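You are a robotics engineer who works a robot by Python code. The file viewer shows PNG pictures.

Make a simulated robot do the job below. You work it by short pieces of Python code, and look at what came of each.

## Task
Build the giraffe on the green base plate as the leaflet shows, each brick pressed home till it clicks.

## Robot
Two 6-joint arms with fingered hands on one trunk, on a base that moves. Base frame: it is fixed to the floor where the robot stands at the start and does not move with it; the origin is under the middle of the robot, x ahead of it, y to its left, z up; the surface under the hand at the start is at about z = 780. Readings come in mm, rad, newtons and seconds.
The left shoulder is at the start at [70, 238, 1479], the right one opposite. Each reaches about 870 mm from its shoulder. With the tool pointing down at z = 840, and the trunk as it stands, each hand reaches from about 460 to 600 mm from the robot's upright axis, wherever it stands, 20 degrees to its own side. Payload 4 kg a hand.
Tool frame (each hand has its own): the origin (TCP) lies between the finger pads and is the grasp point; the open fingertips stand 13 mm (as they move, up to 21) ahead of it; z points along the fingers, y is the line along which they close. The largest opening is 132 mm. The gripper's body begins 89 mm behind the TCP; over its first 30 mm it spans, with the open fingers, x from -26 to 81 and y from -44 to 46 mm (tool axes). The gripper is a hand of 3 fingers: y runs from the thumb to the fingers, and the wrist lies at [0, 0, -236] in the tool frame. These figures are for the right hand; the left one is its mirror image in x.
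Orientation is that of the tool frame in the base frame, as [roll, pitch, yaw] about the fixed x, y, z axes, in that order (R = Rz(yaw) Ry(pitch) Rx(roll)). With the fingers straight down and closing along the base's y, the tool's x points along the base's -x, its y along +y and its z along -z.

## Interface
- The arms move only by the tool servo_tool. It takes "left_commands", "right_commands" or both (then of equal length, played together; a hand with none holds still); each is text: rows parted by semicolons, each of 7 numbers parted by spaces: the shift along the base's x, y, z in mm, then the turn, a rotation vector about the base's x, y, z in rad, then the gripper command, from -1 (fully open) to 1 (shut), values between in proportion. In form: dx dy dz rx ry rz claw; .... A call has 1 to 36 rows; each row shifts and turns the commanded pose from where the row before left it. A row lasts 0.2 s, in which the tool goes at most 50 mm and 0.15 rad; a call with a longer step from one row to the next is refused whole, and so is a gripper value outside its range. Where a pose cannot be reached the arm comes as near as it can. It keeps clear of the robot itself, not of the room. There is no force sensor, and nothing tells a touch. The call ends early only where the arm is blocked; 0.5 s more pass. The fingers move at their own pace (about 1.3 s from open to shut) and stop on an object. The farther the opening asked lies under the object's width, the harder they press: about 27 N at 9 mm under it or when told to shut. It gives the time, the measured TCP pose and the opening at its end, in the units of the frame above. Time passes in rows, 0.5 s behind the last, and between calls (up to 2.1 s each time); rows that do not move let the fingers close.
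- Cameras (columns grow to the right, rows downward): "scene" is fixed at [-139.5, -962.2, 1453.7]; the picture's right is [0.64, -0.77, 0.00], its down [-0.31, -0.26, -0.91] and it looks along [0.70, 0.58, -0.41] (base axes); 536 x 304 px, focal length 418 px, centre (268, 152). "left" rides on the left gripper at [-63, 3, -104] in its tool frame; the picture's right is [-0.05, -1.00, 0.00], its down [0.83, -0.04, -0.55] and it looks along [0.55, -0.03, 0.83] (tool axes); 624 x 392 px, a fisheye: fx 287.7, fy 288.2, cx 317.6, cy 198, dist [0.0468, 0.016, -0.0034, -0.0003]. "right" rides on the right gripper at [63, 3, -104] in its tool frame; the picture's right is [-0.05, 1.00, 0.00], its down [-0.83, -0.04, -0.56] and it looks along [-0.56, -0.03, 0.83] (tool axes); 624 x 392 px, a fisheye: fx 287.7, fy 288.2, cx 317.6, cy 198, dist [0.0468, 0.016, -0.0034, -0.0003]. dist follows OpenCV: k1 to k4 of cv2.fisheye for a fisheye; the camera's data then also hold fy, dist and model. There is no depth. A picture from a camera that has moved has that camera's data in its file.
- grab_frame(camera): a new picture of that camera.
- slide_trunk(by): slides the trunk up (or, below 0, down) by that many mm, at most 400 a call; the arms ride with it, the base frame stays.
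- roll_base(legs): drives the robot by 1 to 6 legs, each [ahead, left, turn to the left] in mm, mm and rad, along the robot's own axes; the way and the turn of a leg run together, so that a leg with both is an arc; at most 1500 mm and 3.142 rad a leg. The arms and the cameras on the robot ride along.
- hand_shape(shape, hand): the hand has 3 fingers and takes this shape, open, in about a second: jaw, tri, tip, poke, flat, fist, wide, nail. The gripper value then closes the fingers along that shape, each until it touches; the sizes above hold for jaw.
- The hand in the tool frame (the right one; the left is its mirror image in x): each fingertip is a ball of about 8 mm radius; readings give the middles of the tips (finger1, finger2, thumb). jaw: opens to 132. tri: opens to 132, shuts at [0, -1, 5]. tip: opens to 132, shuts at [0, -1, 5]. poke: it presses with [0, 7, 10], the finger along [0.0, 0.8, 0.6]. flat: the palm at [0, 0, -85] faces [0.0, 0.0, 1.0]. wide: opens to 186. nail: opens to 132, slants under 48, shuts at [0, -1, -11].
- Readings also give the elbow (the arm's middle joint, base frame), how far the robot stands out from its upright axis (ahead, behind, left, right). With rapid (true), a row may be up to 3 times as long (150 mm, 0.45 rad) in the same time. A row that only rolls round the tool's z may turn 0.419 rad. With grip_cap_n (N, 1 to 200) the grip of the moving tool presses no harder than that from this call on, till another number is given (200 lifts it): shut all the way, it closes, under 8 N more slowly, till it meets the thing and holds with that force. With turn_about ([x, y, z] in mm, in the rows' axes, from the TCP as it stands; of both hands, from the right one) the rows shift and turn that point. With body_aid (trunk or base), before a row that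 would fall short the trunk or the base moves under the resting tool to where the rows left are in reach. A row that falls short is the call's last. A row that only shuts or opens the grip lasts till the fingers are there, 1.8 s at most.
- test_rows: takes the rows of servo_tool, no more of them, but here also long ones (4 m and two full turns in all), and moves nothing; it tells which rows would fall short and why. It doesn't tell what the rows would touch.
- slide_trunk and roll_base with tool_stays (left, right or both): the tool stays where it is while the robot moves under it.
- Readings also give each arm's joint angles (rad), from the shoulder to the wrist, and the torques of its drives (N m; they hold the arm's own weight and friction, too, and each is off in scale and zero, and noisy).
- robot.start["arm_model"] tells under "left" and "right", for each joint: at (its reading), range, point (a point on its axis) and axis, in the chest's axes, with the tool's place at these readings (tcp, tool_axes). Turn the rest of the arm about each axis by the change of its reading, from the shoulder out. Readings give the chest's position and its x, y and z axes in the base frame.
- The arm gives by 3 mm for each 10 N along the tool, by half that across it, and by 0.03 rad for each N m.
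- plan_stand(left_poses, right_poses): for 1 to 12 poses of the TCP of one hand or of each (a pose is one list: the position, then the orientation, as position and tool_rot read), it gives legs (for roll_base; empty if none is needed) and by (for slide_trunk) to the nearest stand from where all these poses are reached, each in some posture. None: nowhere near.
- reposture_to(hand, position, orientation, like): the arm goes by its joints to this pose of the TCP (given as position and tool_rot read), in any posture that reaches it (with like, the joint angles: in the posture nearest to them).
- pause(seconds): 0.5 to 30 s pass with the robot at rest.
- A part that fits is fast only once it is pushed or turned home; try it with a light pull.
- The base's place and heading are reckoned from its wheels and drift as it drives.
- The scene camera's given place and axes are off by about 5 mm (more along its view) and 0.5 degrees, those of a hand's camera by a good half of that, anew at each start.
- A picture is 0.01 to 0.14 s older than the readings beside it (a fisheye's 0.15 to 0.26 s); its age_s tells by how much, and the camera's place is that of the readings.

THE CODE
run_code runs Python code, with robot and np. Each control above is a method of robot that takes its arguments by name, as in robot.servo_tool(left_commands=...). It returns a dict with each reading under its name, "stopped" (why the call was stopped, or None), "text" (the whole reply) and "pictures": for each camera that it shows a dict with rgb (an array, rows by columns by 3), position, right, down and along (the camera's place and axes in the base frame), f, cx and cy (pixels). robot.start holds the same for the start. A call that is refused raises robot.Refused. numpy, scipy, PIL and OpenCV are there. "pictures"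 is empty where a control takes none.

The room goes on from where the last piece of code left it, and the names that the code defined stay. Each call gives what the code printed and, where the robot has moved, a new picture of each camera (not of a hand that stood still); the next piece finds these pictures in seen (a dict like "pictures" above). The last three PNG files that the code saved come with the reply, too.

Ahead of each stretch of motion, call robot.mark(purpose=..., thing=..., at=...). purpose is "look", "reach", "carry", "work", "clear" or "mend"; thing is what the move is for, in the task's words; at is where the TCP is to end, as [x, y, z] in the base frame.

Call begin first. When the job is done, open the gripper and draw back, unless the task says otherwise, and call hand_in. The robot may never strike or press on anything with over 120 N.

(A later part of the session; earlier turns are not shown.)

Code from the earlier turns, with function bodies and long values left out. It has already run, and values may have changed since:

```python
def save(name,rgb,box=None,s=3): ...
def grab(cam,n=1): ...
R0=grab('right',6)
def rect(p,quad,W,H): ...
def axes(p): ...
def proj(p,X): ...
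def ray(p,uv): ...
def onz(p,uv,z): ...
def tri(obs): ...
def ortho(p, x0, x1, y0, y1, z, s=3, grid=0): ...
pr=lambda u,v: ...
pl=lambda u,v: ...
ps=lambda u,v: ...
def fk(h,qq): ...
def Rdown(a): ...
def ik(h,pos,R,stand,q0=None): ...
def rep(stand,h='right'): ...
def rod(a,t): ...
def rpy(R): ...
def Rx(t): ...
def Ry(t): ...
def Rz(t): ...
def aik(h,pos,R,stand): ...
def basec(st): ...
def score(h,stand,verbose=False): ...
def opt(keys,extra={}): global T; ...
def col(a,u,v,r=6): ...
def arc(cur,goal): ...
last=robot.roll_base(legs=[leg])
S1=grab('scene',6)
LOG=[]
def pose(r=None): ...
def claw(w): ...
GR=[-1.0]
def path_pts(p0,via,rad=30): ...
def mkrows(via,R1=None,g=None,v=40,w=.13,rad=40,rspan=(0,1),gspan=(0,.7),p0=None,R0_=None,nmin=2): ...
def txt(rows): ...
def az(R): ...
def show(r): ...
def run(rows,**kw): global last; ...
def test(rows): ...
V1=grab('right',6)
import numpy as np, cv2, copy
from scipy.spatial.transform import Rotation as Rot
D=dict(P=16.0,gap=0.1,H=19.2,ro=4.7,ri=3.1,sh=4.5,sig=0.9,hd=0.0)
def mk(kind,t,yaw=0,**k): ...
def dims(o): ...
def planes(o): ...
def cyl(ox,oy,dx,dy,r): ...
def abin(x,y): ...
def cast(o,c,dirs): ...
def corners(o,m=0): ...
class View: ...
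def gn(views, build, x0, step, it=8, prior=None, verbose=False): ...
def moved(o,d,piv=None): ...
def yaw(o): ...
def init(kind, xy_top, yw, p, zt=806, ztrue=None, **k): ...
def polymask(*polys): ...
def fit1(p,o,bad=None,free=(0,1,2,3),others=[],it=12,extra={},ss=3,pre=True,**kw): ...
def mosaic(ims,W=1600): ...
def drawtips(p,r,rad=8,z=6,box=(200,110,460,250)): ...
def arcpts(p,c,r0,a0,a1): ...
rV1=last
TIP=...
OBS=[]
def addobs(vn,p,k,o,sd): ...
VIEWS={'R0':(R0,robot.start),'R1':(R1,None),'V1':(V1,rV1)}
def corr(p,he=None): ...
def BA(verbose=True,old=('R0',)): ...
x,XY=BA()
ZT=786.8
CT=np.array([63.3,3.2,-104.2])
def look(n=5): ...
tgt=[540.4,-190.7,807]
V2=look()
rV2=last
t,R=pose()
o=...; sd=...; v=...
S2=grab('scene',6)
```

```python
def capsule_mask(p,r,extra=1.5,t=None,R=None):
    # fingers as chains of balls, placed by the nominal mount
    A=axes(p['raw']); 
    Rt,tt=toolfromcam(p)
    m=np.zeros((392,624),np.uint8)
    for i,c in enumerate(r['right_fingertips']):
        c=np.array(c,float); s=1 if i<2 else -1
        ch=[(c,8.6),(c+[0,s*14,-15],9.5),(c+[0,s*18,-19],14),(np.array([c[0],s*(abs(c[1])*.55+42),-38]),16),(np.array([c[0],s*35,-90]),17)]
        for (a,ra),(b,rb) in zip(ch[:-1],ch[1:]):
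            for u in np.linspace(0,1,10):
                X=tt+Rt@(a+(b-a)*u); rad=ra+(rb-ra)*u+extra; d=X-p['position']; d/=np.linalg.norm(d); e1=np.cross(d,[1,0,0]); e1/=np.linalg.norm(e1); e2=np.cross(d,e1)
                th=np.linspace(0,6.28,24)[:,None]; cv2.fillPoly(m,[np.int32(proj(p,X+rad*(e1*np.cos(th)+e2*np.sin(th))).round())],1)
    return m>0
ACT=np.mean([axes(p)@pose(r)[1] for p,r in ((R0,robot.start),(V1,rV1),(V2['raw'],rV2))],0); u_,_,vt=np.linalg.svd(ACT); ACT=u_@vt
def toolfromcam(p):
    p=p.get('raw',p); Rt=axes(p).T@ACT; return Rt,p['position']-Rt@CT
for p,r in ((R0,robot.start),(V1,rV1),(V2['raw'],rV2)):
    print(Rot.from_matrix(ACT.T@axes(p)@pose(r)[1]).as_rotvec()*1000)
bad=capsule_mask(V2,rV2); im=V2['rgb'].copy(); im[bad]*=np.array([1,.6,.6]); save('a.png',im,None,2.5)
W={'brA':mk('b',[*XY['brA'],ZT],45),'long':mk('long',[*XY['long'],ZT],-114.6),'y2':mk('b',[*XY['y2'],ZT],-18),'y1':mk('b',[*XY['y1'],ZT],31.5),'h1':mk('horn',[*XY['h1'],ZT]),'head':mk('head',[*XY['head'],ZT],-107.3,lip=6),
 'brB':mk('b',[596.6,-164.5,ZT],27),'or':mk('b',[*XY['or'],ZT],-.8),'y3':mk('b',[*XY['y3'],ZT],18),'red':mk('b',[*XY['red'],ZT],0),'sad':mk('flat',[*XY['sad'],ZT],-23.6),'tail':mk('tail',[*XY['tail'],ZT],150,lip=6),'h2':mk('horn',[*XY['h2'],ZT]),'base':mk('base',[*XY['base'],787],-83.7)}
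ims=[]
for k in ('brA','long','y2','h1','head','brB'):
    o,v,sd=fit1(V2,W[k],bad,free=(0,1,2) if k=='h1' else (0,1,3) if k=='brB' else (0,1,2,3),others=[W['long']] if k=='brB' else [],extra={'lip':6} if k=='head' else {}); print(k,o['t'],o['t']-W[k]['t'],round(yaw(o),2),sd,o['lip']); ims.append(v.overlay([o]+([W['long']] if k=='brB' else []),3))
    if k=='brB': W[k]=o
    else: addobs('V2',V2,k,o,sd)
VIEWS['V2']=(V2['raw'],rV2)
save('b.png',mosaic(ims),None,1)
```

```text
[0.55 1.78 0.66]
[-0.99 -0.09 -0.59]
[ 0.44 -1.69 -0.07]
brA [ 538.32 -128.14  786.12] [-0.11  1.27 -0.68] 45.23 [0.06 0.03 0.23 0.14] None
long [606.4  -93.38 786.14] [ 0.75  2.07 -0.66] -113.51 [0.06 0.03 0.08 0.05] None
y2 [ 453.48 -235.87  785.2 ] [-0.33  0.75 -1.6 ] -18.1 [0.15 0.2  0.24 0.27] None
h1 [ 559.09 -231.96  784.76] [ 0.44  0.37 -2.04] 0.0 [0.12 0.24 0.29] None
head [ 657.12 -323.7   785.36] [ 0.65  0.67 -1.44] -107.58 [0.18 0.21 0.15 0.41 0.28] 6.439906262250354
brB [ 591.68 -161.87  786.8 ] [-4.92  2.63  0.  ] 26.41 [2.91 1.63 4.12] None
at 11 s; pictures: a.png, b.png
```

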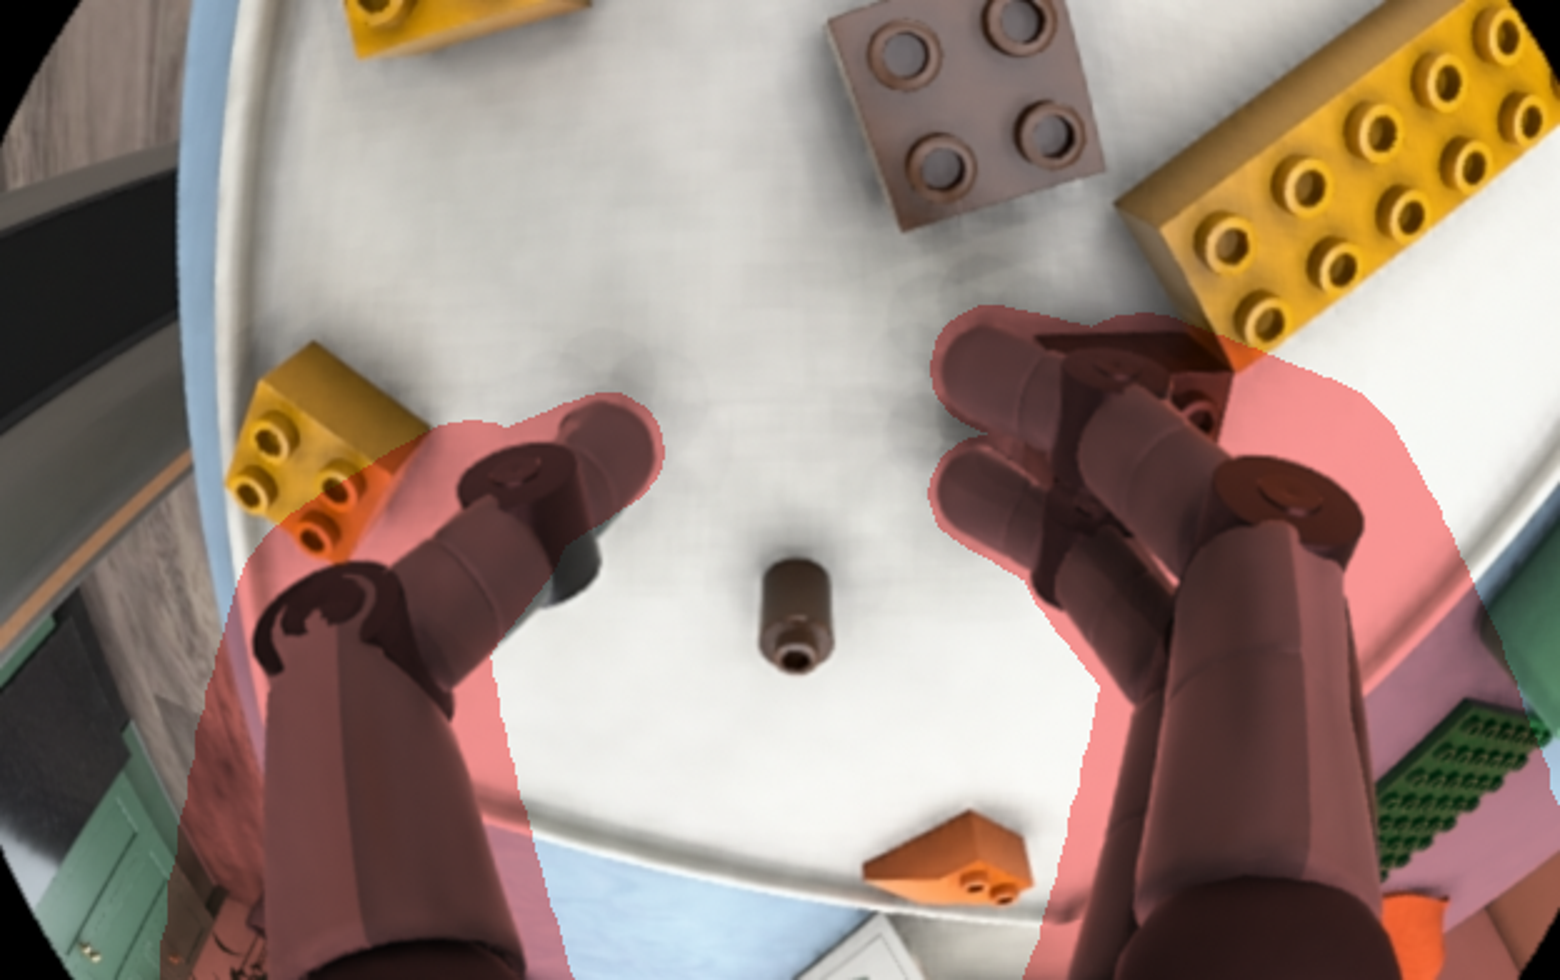

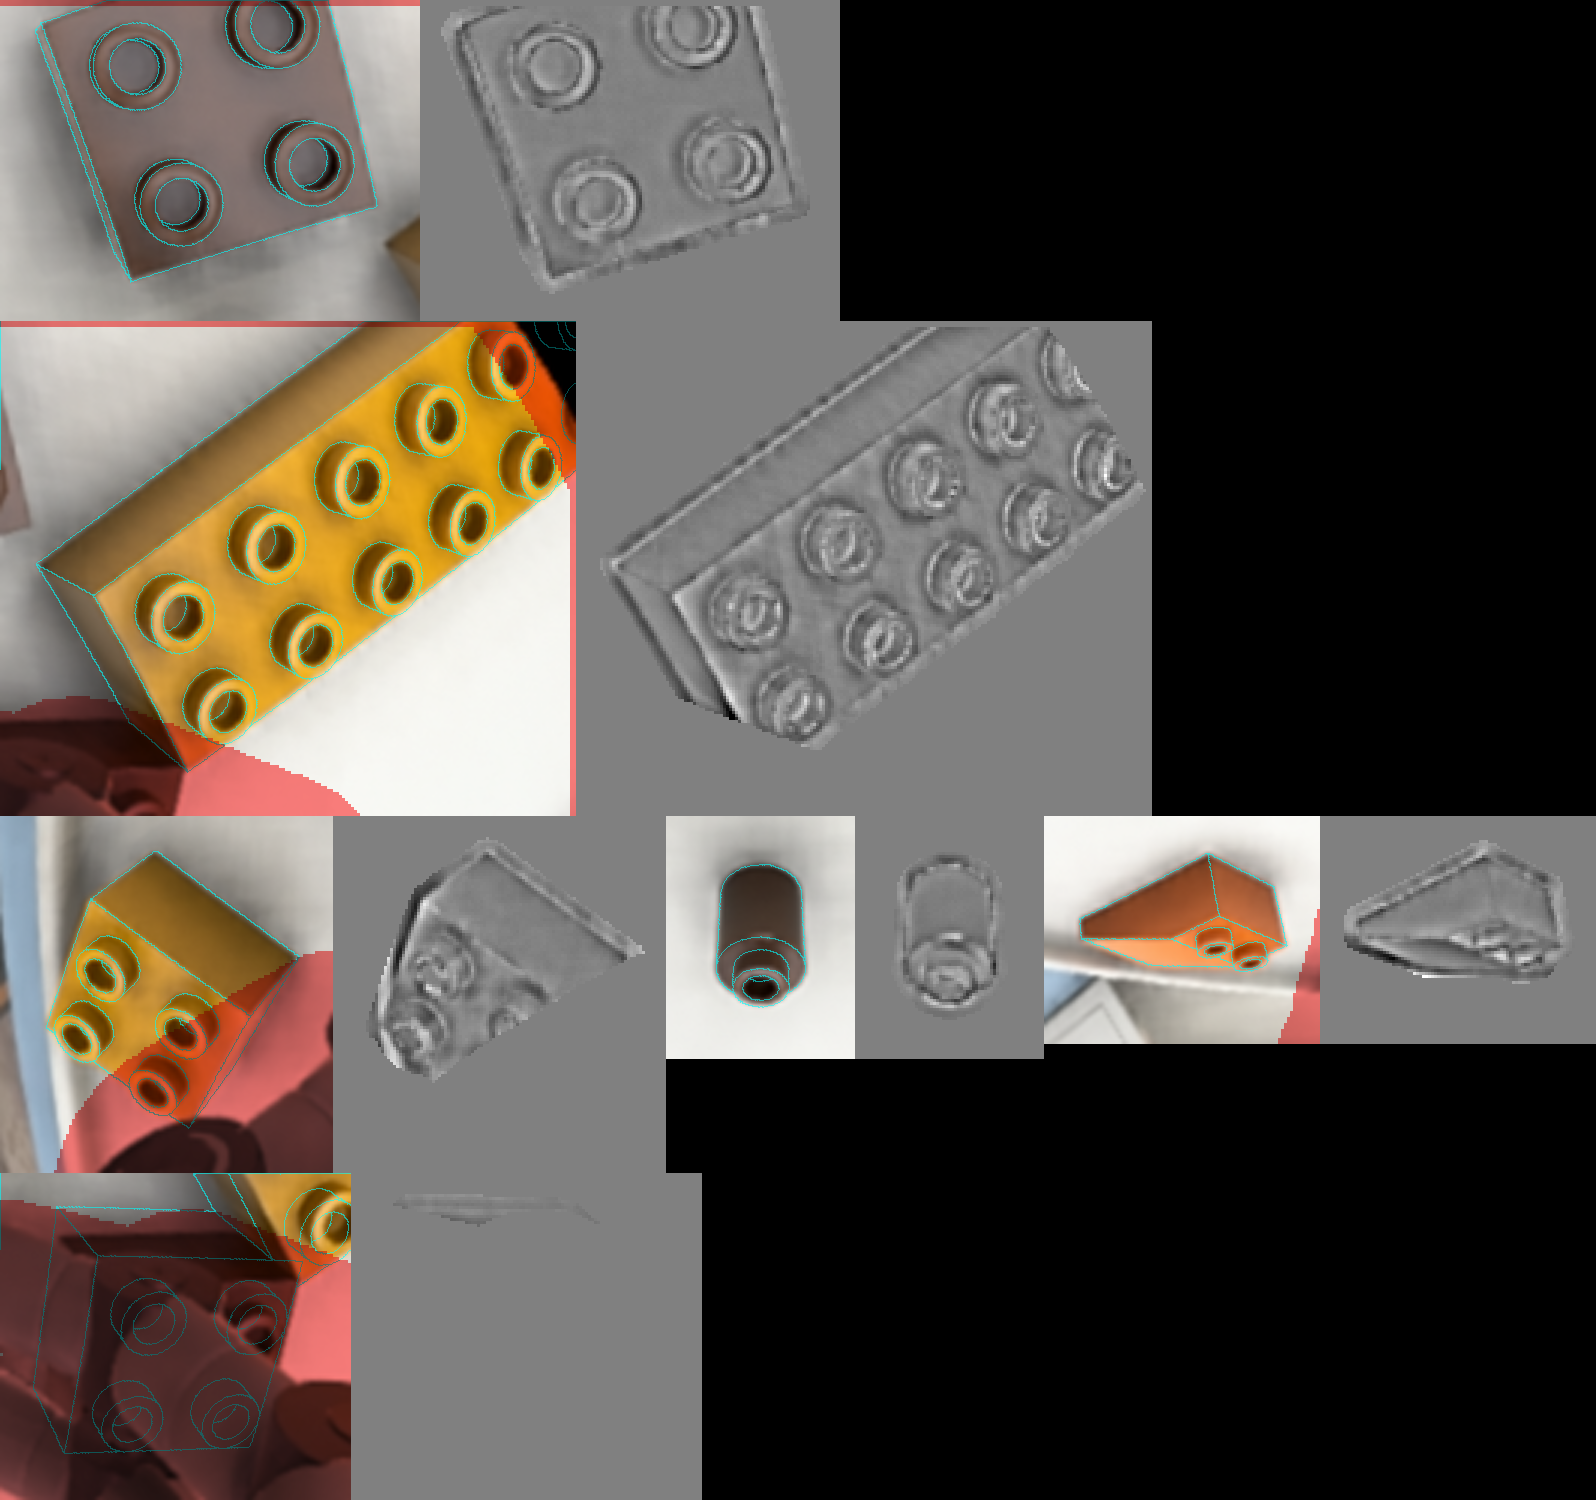

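```python
a=onz(V2,(330+420/5-.5,672/5-.5),786); b=onz(V2,(330+815/5-.5,742/5-.5),786+19.2); print(a,b,np.linalg.norm((a-b)[:2]))
e=(b-a)[:2]; e/=np.linalg.norm(e); c=(a+b)[:2]/2+15.85*np.array([e[1],-e[0]]); yw=np.degrees(np.arctan2(e[1],e[0])); print(c,yw)
W['brB']=mk('b',[*c,786],yw); W['head']['lip']=6.4; W['tail']['lip']=6.4
p,R=pose()
tgt=[c[0],c[1],840]
robot.mark(purpose='mend',thing='brown 2x2 brick',at=tgt)
run(mkrows([p+[0,0,42],tgt],Rdown(yw+90),v=20,rad=14,rspan=(.3,1)))
V3=look(); rV3=last
o,v,sd=fit1(V3,W['brB'],capsule_mask(V3,last),others=[W['long']]); print(o['t'],yaw(o),sd); W['brB']=o
save('b.png',v.overlay([o,W['long']]),None,1)
t,R=pose(); print((V3['raw']['position']-t)@R)
```

```text
[ 574.11 -158.82  786.  ] [ 600.65 -143.28  805.2 ] 30.75034614061646
[ 595.39 -164.73] 30.34823934011247
t 13.1 pos [ 597.2 -163.3  841.3] az 120.15 z-axis [3. 5.] open 48.6 stop None chest z 1478.0
   q [-0.497, 0.316, 0.0, 1.784, 0.288, -1.271, 0.775] tq [-0.23, 3.85, 0.2, 5.84, 0.02, 0.1, 0.1] tips [[12.5, 32.1, 5.0], [-11.7, 32.8, 4.6], [0.3, -33.6, 4.5]]
    {"right joints allow a turn about the tool's z of": [2.094, -3.665]}
[ 595.71 -166.74  786.69] 28.862042121450138 [0.08 0.13 0.34 0.23]
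[  62.91    1.32 -104.51]
at 13 s; pictures: scene, right, b.png
```

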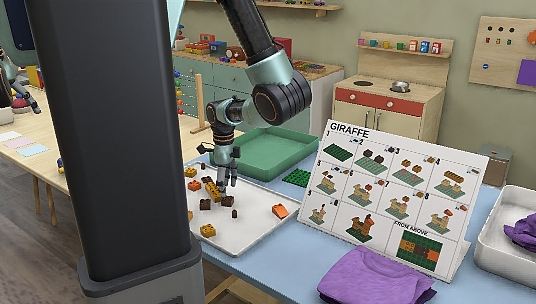

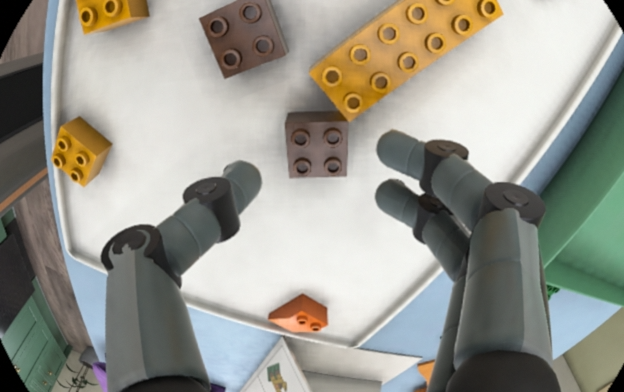

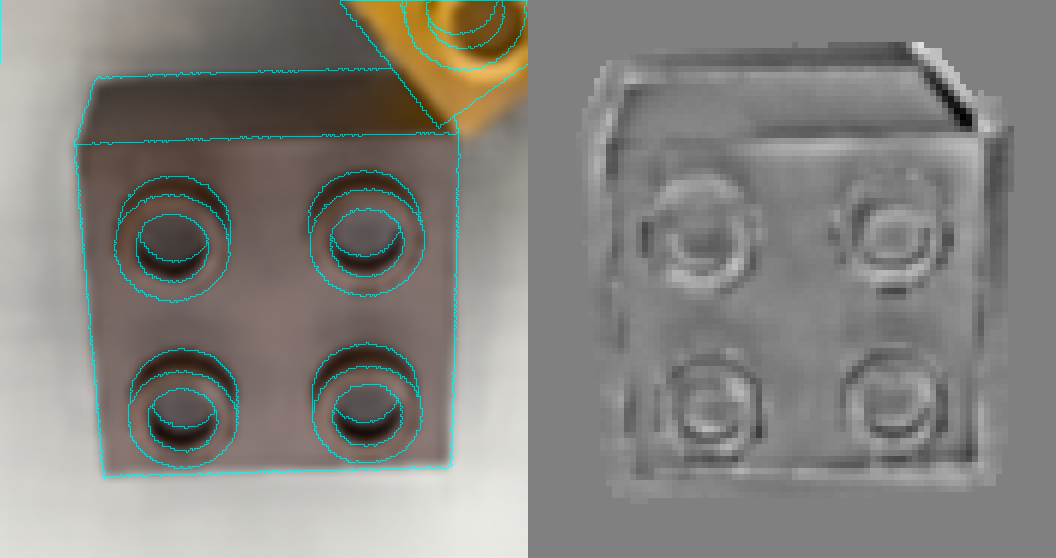

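```python
FCH=None
def capsule_mask(p,r=None,extra=1.5,tips=None):
    r=r or last; Rt,tt=toolfromcam(p); m=np.zeros((392,624),np.uint8); th=np.linspace(0,6.28,24)[:,None]
    for i,c in enumerate(r['right_fingertips'] if tips is None else tips):
        c=np.array(c,float); s=1 if i<2 else -1; y=abs(c[1])
        j1=c+[0,s*(9 if i==2 else 15),-19 if i==2 else -15]
        ch=[(c,8.6),((c+j1)/2,9.5),(j1,13.5),(np.array([c[0],s*(y*.55+(31 if i==2 else 35)),-38]),15.5),(np.array([c[0],s*27,-90]),15)]
        for (a,ra),(b,rb) in zip(ch[:-1],ch[1:]):
            for u in np.linspace(0,1,10):
                X=tt+Rt@(a+(b-a)*u); rad=ra+(rb-ra)*u+extra; d=X-p['position']; d/=np.linalg.norm(d); e1=np.cross(d,[1,0,0]); e1/=np.linalg.norm(e1); e2=np.cross(d,e1)
                cv2.fillPoly(m,[np.int32(proj(p,X+rad*(e1*np.cos(th)+e2*np.sin(th))).round())],1)
    return m>0
bad=capsule_mask(V3,rV3); im=V3['rgb'].copy(); im[bad]*=np.array([1,.6,.6]); save('a.png',im,None,2.5)
for o in OBS:
    if o['k']=='long' and o['v']=='V2': o['k']='long2'
for k in ('brA','long','y2','head','y1'):
    o,v,sd=fit1(V3,W[k],bad); print(k,o['t'],o['t']-W[k]['t'],round(yaw(o),2),sd); addobs('V3',V3,k if k!='long' else 'long2',o,sd)
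    if k=='long': W[k]=o
VIEWS['V3']=(V3['raw'],rV3)
def fake(p,r):
    Rt,tt=toolfromcam(p); return dict(r,right_position=tt,right_tool_rot=Rot.from_matrix(Rt).as_euler('xyz'))
TIP=TIP[:6]+[(V3['raw'],rV3,2,arcpts(V3,(243,180),19,-55,40)),(V3['raw'],rV3,0,arcpts(V3,(395.5,149.5),19.5,115,225)),(V3['raw'],rV3,1,arcpts(V3,(392.5,197),17.5,120,230))]
TIP=[(p,fake(p,r),i,pts) for p,r,i,pts in TIP]
x,XY=BA(False); print(XY)
def jpose(r):
    a,b,_=fk('right',r['right_joint angles']); C=np.array(r['chest axes']).T; return np.array(r['chest position'])+C@a,C@b
cmd=np.array([531.4,16.9,1029.8])
for (rows,r),p in zip(LOG,(V1,V2,V3)):
    cmd=cmd+np.array(rows)[:,:3].sum(0); print('sum',cmd,'tcp',pose(r)[0],'cam',toolfromcam(p)[1],'joints',jpose(r)[0],'z axes',pose(r)[1][:2,2]*1000,toolfromcam(p)[0][:2,2]*1000)
```

```text
brA [ 538.59 -130.41  785.9 ] [ 0.15 -1.   -0.9 ] 45.24 [0.07 0.06 0.29 0.19]
long [607.03 -95.38 786.66] [ 1.38  0.07 -0.14] -113.33 [0.04 0.03 0.13 0.06]
y2 [ 453.69 -237.98  785.77] [-0.12 -1.37 -1.03] -17.99 [0.17 0.19 0.22 0.29]
head [ 656.27 -325.05  786.78] [-0.2  -0.68 -0.02] -107.83 [0.16 0.26 0.2  0.37]
y1 [ 459.43 -136.22  785.31] [-0.48 -0.98 -1.49] 31.83 [0.24 0.1  0.32 0.37]
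he [-0.33  0.52  4.69 -4.77 -1.91  0.69] [0.41 0.36 0.67 2.17 2.84 2.77] 
base [  4.21  -5.87 -16.38] z [786.33 787.3    8.14] [0.73 1.92 0.17] cost 23.13844205606801
{'R0': array([-0.  ,  0.08, -0.12, -0.39,  0.03,  0.02]), 'R1': array([ 0.01, -0.04,  0.18, -0.12,  0.37,  0.13]), 'V1': array([ 0.08, -0.1 ,  0.27,  0.11, -0.23, -0.18]), 'V2': array([-0.44,  1.35,  0.03, -0.97, -0.36,  0.4 ]), 'V3': array([ 0.27, -0.42, -0.3 ,  1.  , -0.25, -0.24])}
{'base': array([ 874.6, -248.6]), 'brA': array([ 538.75, -129.25]), 'brB': array([ 540.61, -190.63]), 'h1': array([ 558.81, -232.35]), 'h2': array([705.92,  70.89]), 'head': array([ 656.39, -324.7 ]), 'long': array([606.02, -95.45]), 'long2': array([607.12, -94.53]), 'or': array([593.1 , -15.33]), 'red': array([579.  ,  75.69]), 'sad': array([654.73,  -5.27]), 'tail': array([454.9 ,   2.19]), 'y1': array([ 460.09, -134.9 ]), 'y2': array([ 453.71, -236.48]), 'y3': array([644.74,  66.64])}
sum [ 538. -189.  875.] tcp [ 538.1 -190.5  875.5] cam [ 538.73 -189.98  875.81] joints [ 537.02 -190.76  876.44] z axes [ 3.2  -4.16] [ 2.24 -4.41]
sum [ 540.3 -189.2  806.5] tcp [ 540.3 -191.5  805.8] cam [ 540.31 -189.47  807.1 ] joints [ 538.55 -192.67  806.23] z axes [-3.19 -1.65] [-3.57  0.05]
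sum [ 595.39 -162.43  840.7 ] tcp [ 597.2 -163.3  841.3] cam [ 595.71 -164.57  841.57] joints [ 593.99 -165.57  841.21] z axes [3.33 5.4 ] [2.79 5.59]
at 13 s; pictures: a.png
```

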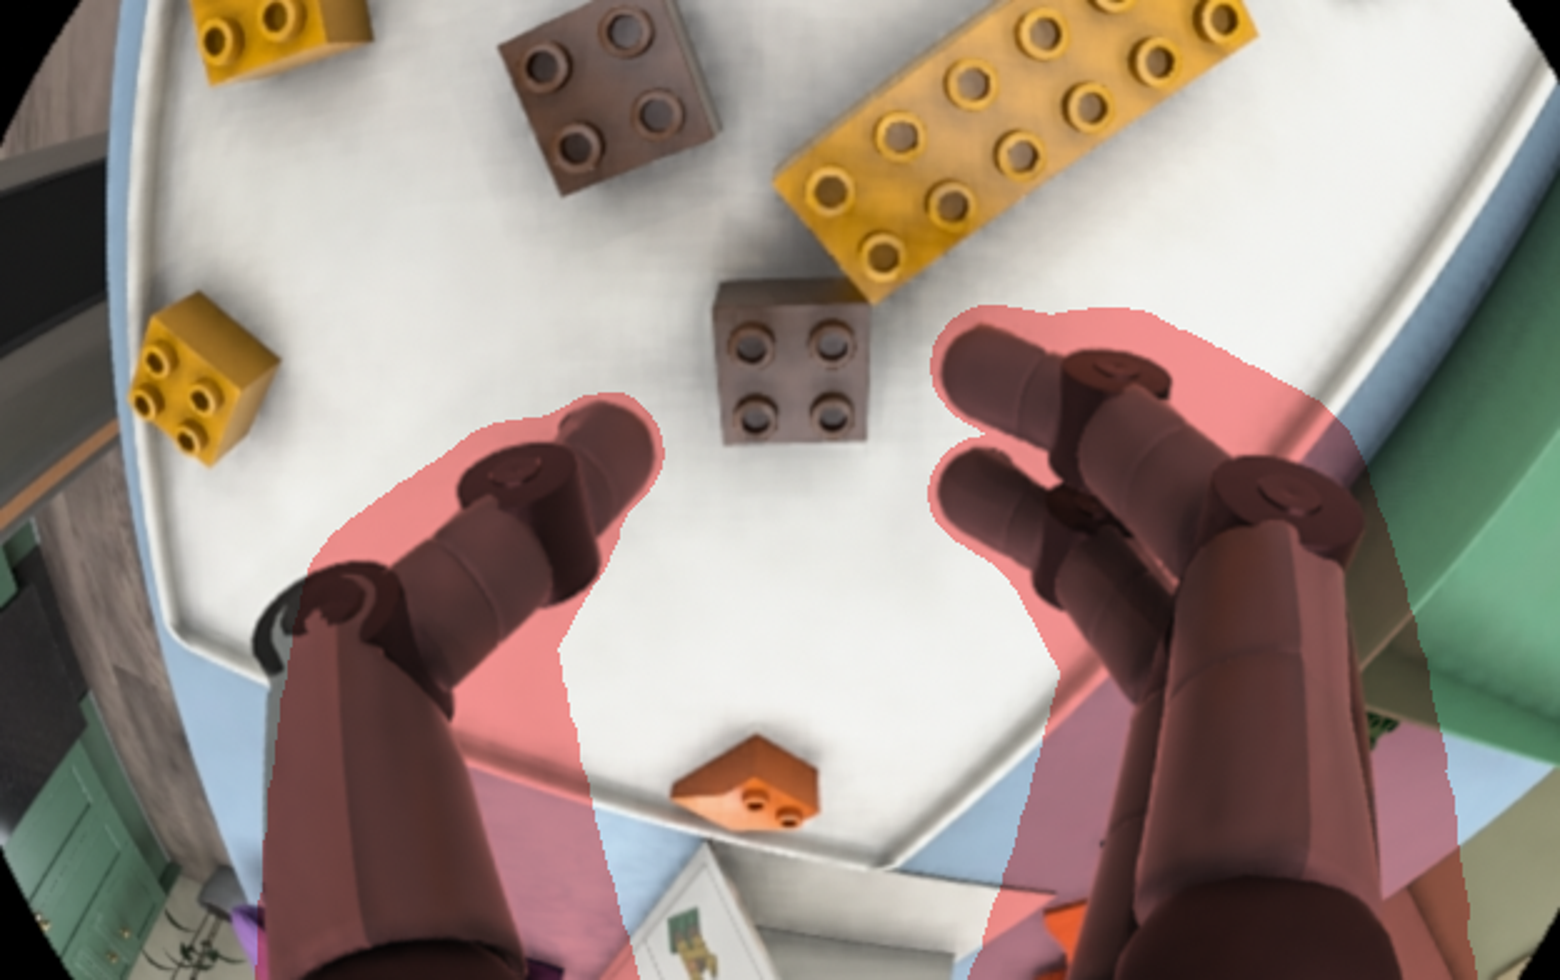

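```python
HE=x[:6].copy(); ZT=786.0
CMD=[cmd+[.3,-1.1,.3]]; RM=[None]
def run(rows,**kw):
    global last
    last=robot.servo_tool(right_commands=txt(rows),**kw); GR[0]=rows[-1][6]; LOG.append((rows,{k:v for k,v in last.items() if k!='pictures'}))
    CMD[0]=CMD[0]+np.array(rows)[:,:3].sum(0); RM[0]=pose(last)[1]; show(last); print('   cmd',CMD[0],'meas-cmd',pose(last)[0]-CMD[0]); return last
PICS=[]
def synth(p,t,R):
    q_=dict(p); q_['position']=t+R@CT; q_['right'],q_['down'],q_['along']=ACT@R.T
    c=corr(q_); c['raw']=q_; c['t']=t.copy(); c['R']=R; c['r']={k:v for k,v in last.items() if k!='pictures'}; return c
def look(n=5):
    p=grab('right',n); Rc,tc=toolfromcam(p); R=Rot.from_matrix(np.array([Rc,pose()[1]])).mean().as_matrix(); RM[0]=R
    c=synth(p,CMD[0],R); c['meas']=(tc+pose()[0])/2; PICS.append(c); return c
def go(via,R1=None,g=None,**kw):
    return mkrows(via,R1,g,p0=CMD[0],R0_=RM[0],**kw)
def intool(p,o):
    Rr=p['R'].T@o['R']; zz=Rr[:,2]; return p['R'].T@(o['t']-p['t']), round((yaw(o)-az(p['R'])+45)%90-45,2), np.degrees(zz[:2])
V3=look(); o,v,sd=fit1(V3,W['brB'],capsule_mask(V3),others=[W['long']]); print(o['t'],yaw(o),sd); W['brB']=o
tgt=[o['t'][0],o['t'][1],ZT+20]
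robot.mark(purpose='reach',thing='brown 2x2 brick',at=tgt)
run(go([tgt],Rdown(yaw(o)+90),v=12,rspan=(0,.6)))
V4=look(); o,v,sd=fit1(V4,W['brB'],capsule_mask(V4),others=[W['long']]); print(o['t'],yaw(o),sd,intool(V4,o)); save('b.png',v.overlay([o,W['long']]),None,1)
```

```text
[ 595.75 -165.48  786.04] 28.76911056451587 [0.08 0.14 0.34 0.24]
t 14.4 pos [ 594.3 -166.1  805.9] az 119.06 z-axis [-5. -0.] open 48.6 stop None chest z 1478.0
   q [-0.449, 0.274, 0.0, 1.639, 0.271, -1.19, 0.745] tq [0.38, 3.31, 0.18, 5.27, -0.08, 0.09, 0.04] tips [[12.5, 32.1, 5.0], [-11.7, 32.8, 4.6], [0.3, -33.6, 4.5]]
    {"right joints allow a turn about the tool's z of": [2.269, -3.665]}
   cmd [ 595.75 -165.48  806.  ] meas-cmd [-1.45 -0.62 -0.1 ]
[ 595.83 -165.38  785.89] 28.90380270664762 [0.06 0.11 0.22 0.19] (array([ 0.03,  0.21, 20.11]), np.float64(-0.06), array([ 0.06, -0.27]))
at 14 s; pictures: scene, right, b.png
```

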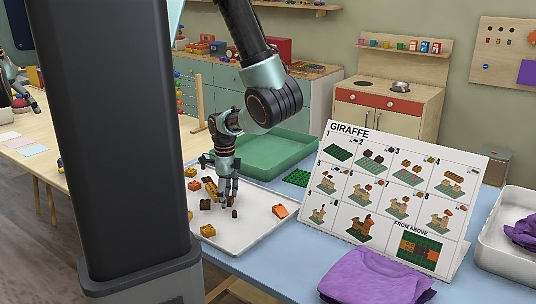

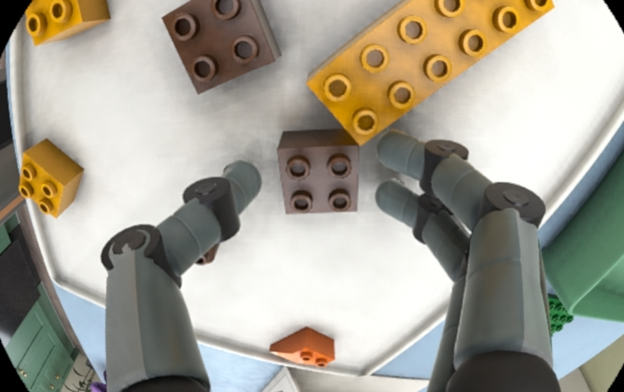

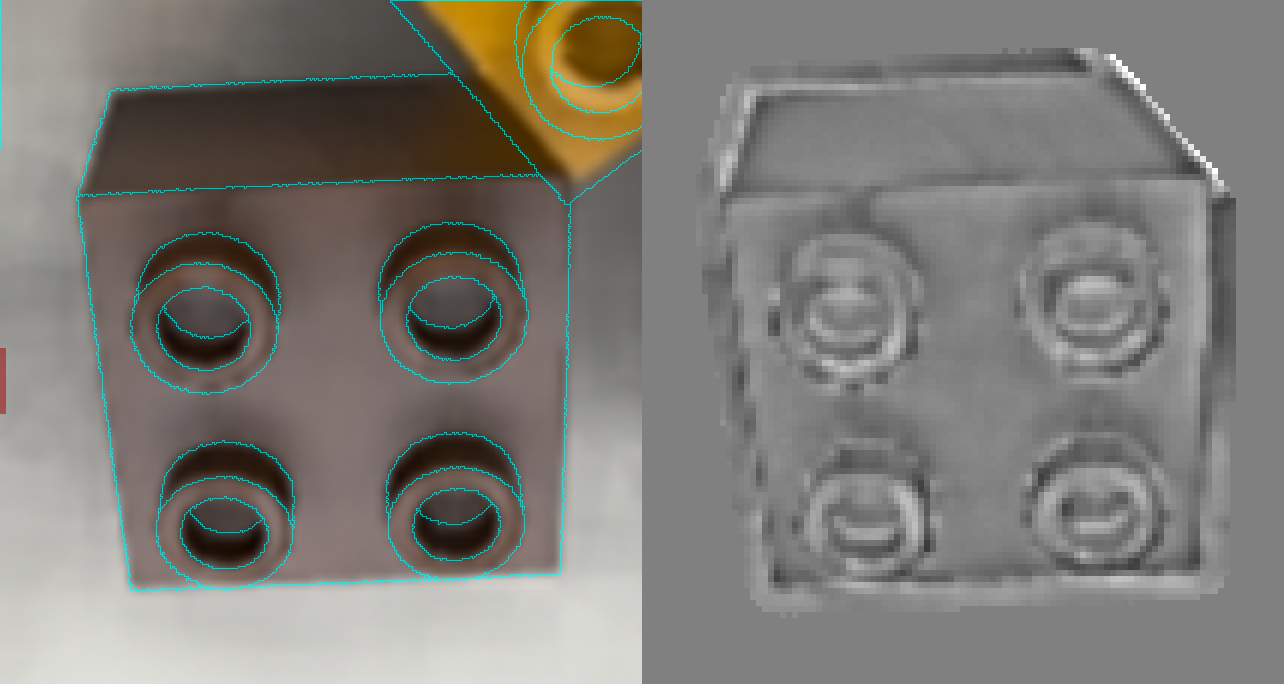

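```python
def grip(w,**kw): return run([[0,0,0,0,0,0,claw(w)]],**kw)
W['brB']=o
grip(18)
V5=look(); o,v,sd=fit1(V5,W['brB'],capsule_mask(V5),free=(0,1,2,3,4,5),pre=False); print(o['t'],yaw(o),sd,intool(V5,o)); save('b.png',v.overlay([o]),None,1)
save('a.png',drawtips(V5,fake(V5,last)),None,1)
```

```text
t 15.4 pos [ 594.3 -166.3  805.9] az 119.06 z-axis [-4. -2.] open 27.2 stop None chest z 1478.0
   q [-0.449, 0.274, 0.0, 1.639, 0.269, -1.19, 0.745] tq [0.78, 3.17, 0.17, 5.41, 0.02, 0.01, 0.06] tips [[11.9, 21.3, 5.2], [-12.0, 21.3, 5.6], [0.0, -21.3, 3.1]]
    {"right joints allow a turn about the tool's z of": [2.269, -3.665]}
   cmd [ 595.75 -165.48  806.  ] meas-cmd [-1.45 -0.82 -0.1 ]
[ 595.85 -166.52  786.48] 29.978732296427225 [0.16 0.17 0.26 0.25 0.36 0.46] (array([-0.95, -0.33, 19.52]), np.float64(1.01), array([1.23, 0.32]))
at 15 s; pictures: scene, right, b.png, a.png
```

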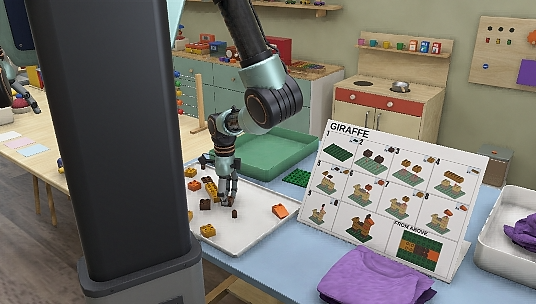

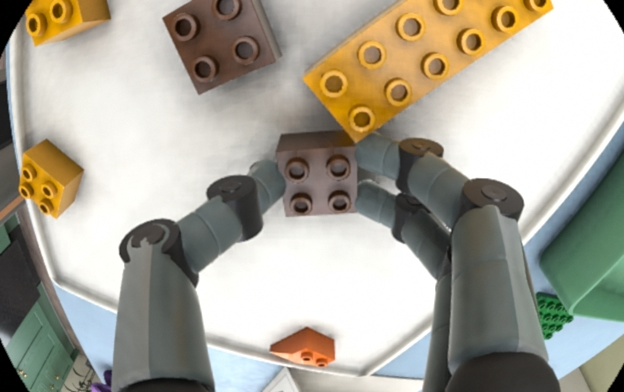

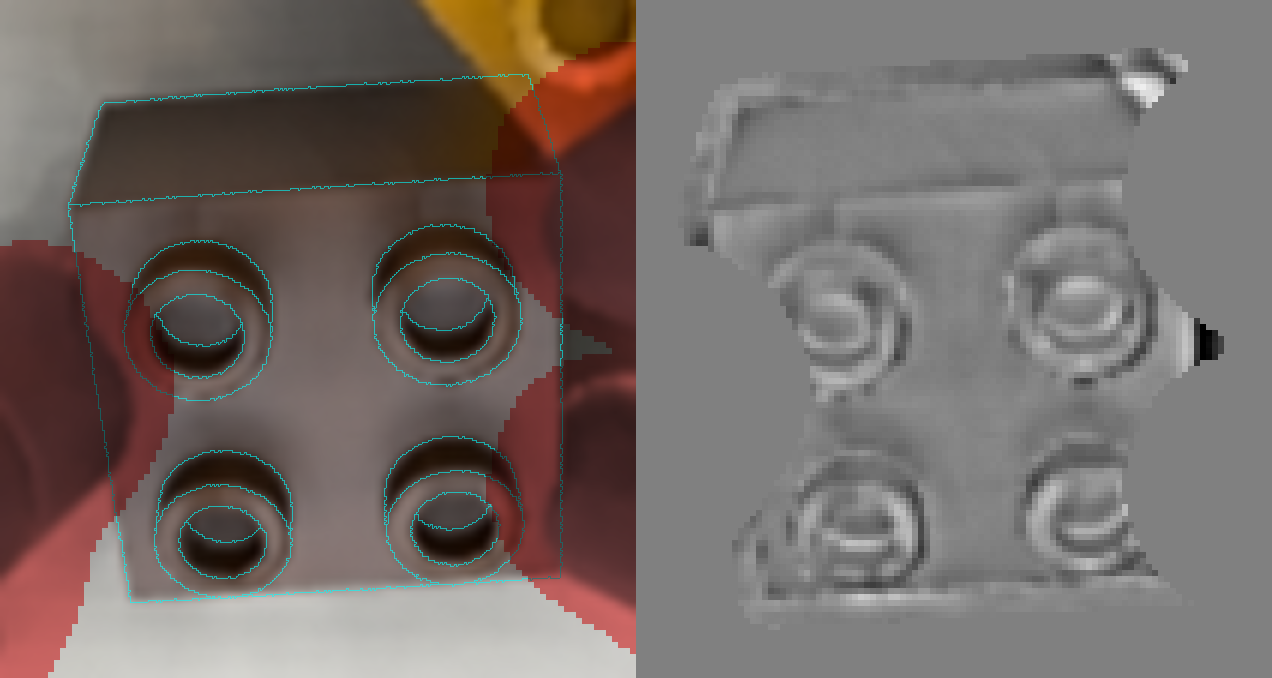

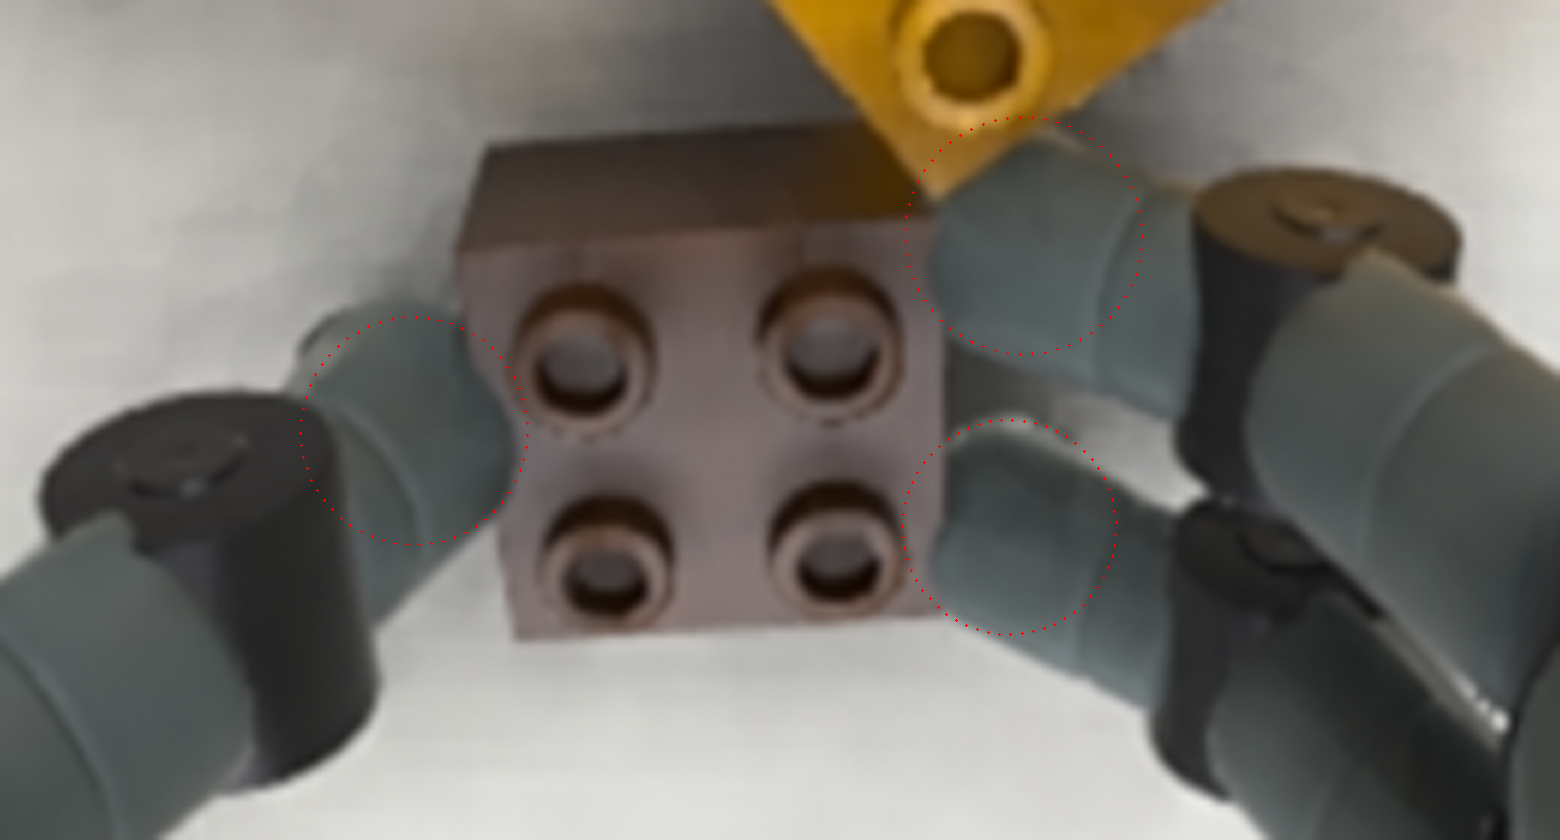

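```python
def rel(p,o): return dict(o,t=p['R'].T@(o['t']-p['t']),R=p['R'].T@o['R'])
def absd(p,o): return dict(o,t=p['t']+p['R']@o['t'],R=p['R']@o['R'])
HELD=rel(V5,o)
W['base']=mk('base',[874.6,-248.6,790.3-6.4],-83.7,h=6.4)
def slot(base,kind,cx,lev,cy=0,flip=False,**k):
    o=mk(kind,[0,0,0],**k); o['t']=base['t']+base['R']@[cx,cy,base['h']+lev*19.2]; o['R']=base['R']@Rz(np.pi if flip else 0); return o
s=slot(W['base'],'b',32,0); tgt=s['t']+[0,0,19.5+16]; p=CMD[0]
rows=go([[p[0],p[1],862],[tgt[0]-8,tgt[1]+3,862],tgt],Rdown(95.3),v=40,rad=45,rspan=(.1,.9)); test(rows)
robot.mark(purpose='carry',thing='brown 2x2 brick',at=tgt.tolist())
run(rows)
V6=look(); save('a.png',V6['rgb'],None,2.5)
```

```text
every row is in reach
right fingertips at the last pose, as now bent (base frame): [[898.0, -267.0, 821.0], [900.0, -291.0, 821.0], [857.0, -282.0, 823.0]]
t 19.2 pos [ 877.  -279.8  824.7] az 95.40 z-axis [2. 1.] open 27.4 stop None chest z 1479.0
   q [-0.286, 0.838, 0.0, 0.953, 1.103, -0.922, 0.571] tq [1.82, 13.83, 0.14, 2.07, -0.02, 0.08, 0.1] tips [[11.9, 21.3, 5.2], [-12.0, 21.3, 5.6], [0.0, -21.3, 3.1]]
    {"right joints allow a turn about the tool's z of": [2.443, -3.491]}
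   cmd [ 878.11 -280.41  825.8 ] meas-cmd [-1.11  0.61 -1.1 ]
at 19 s; pictures: scene, right, a.png
```

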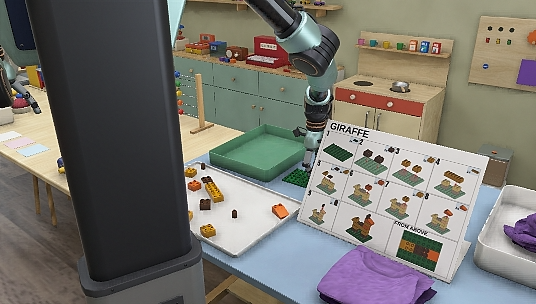

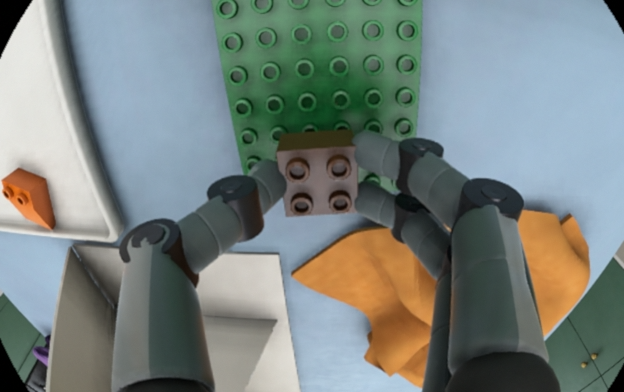

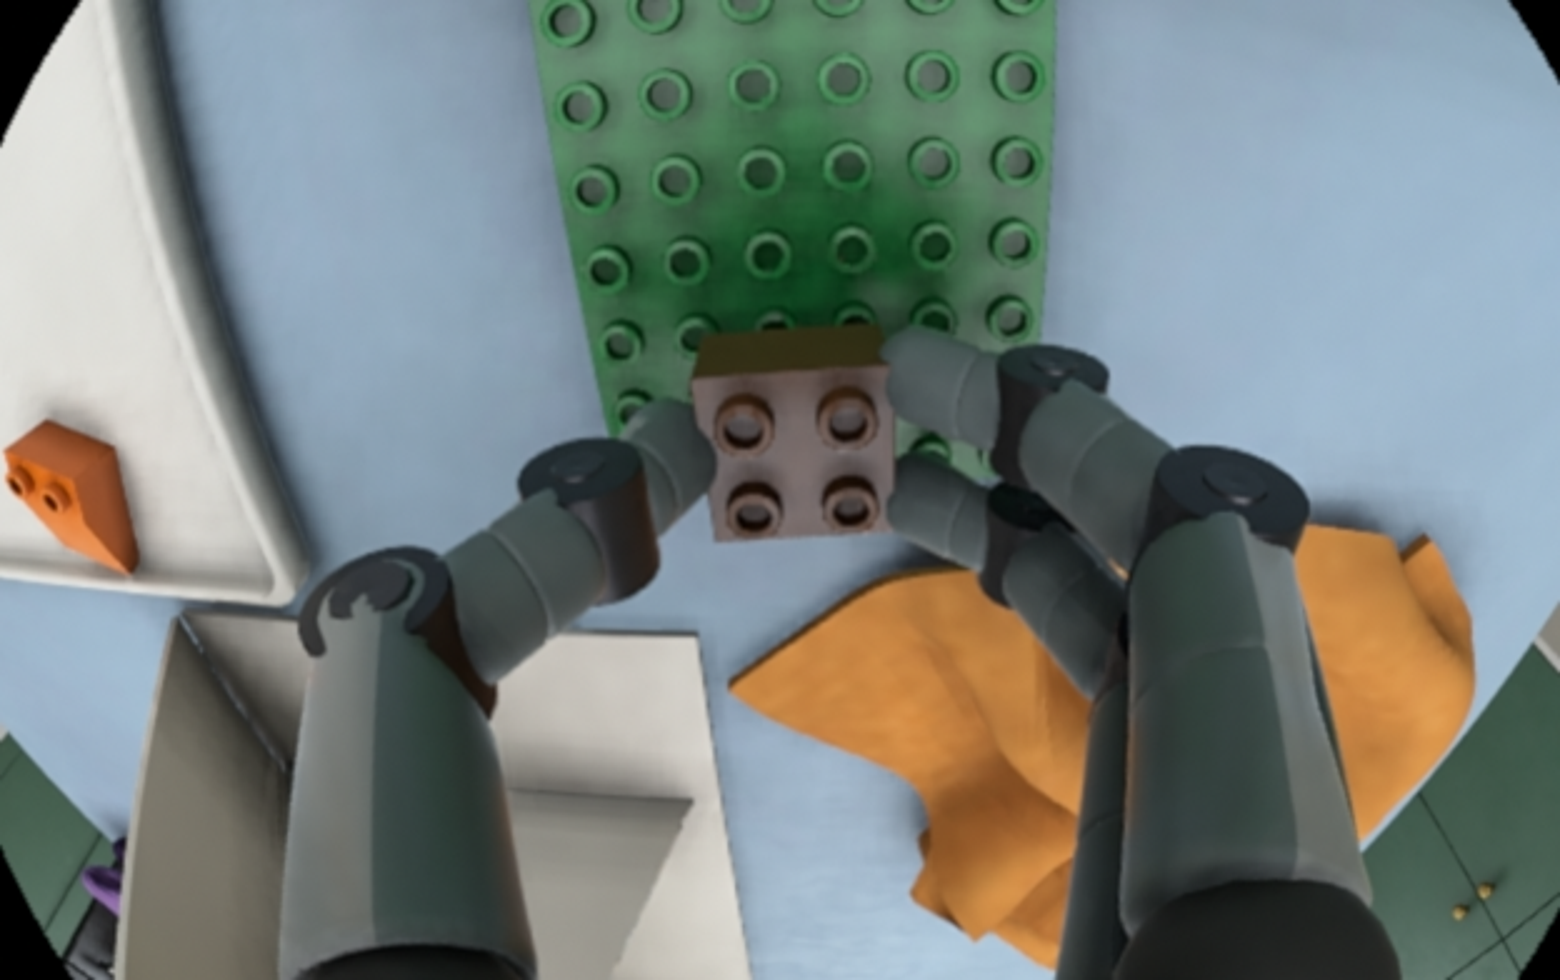

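```python
def fitgroup(p,grp,others=[],bad=None,free=(0,1,2,3,4,5),piv=None,pre=False,ss=3,tsd=.4,it=10,focus=None,**kw):
    piv=grp[0]['t'] if piv is None else piv; free=list(free); foc=list(range(len(grp))) if focus is None else focus
    def b(x):
        d=np.zeros(6); d[free]=x; return [moved(o,d,piv) for o in grp]+others
    x=np.zeros(len(free)); big=len(grp)>1 or grp[0]['nx']>3; st=np.array([.15,.15,.4,.25,.5,.5] if big else [.15,.15,.4,.6,1,1])[free]
    if pre:
        s0=D['sig']; pb=dict(p); pb['rgb']=cv2.GaussianBlur(np.asarray(p['rgb'],np.float32),(0,0),2); D['sig']=2.2
        v=View(pb,b(x),ray,proj,bad=bad,ss=2,focus=foc,band=7,hp=6,pad=16)
        x,_=gn([v],b,x,st*2,it=8,prior=(x,np.array([20,20,2,20,.05,.05])[free])); D['sig']=s0
    v=View(p,b(x),ray,proj,bad=bad,ss=ss,focus=foc,**kw)
    x,sd=gn([v],b,x,st,it=it,prior=(np.zeros(len(free)),np.array([50,50,50,50,tsd,tsd])[free]))
    return b(x)[:len(grp)],v,x,sd
def tilt(o): return np.degrees(o['R'][:2,2])
bad=capsule_mask(V6,extra=1)
h,v1,x,sd=fitgroup(V6,[absd(V6,HELD)],[W['base']],bad,tsd=3); h=h[0]; print('held',h['t'],yaw(h),tilt(h),x,sd,intool(V6,h))
g,v2,x,sd=fitgroup(V6,[W['base']],[h],bad,pre=True,tsd=3); print('base',g[0]['t'],yaw(g[0]),tilt(g[0]),x,sd)
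h,v1,x,sd=fitgroup(V6,[h],g,bad,tsd=3); h=h[0]; print('held',h['t'],yaw(h),tilt(h),x,sd,intool(V6,h))
save('a.png',v2.overlay(g+[h],3),None,1); save('b.png',v1.overlay([h]+g,6),None,1)
```

```text
held [ 877.96 -281.24  806.11] 6.308325052297336 [0.54 0.57] [ 0.04  0.13 -0.17 -0.03  0.66  0.47] [0.15 0.21 0.28 0.25 0.39 0.44] (array([-0.82, -0.27, 19.69]), np.float64(0.98), array([0.53, 0.73]))
base [ 875.5  -246.56  790.28] -84.32587087562521 [ 1.08 -0.45] [ 0.9   2.04  6.38 -0.62  0.44  1.08] [0.13 0.23 0.49 0.28 1.05 0.82]
held [ 877.98 -281.23  806.13] 6.328367619530395 [0.5  0.56] [ 0.02  0.01  0.02  0.02  0.01 -0.04] [0.15 0.21 0.28 0.26 0.4  0.45] (array([-0.81, -0.25, 19.67]), np.float64(1.0), array([0.53, 0.68]))
at 19 s; pictures: a.png, b.png
```

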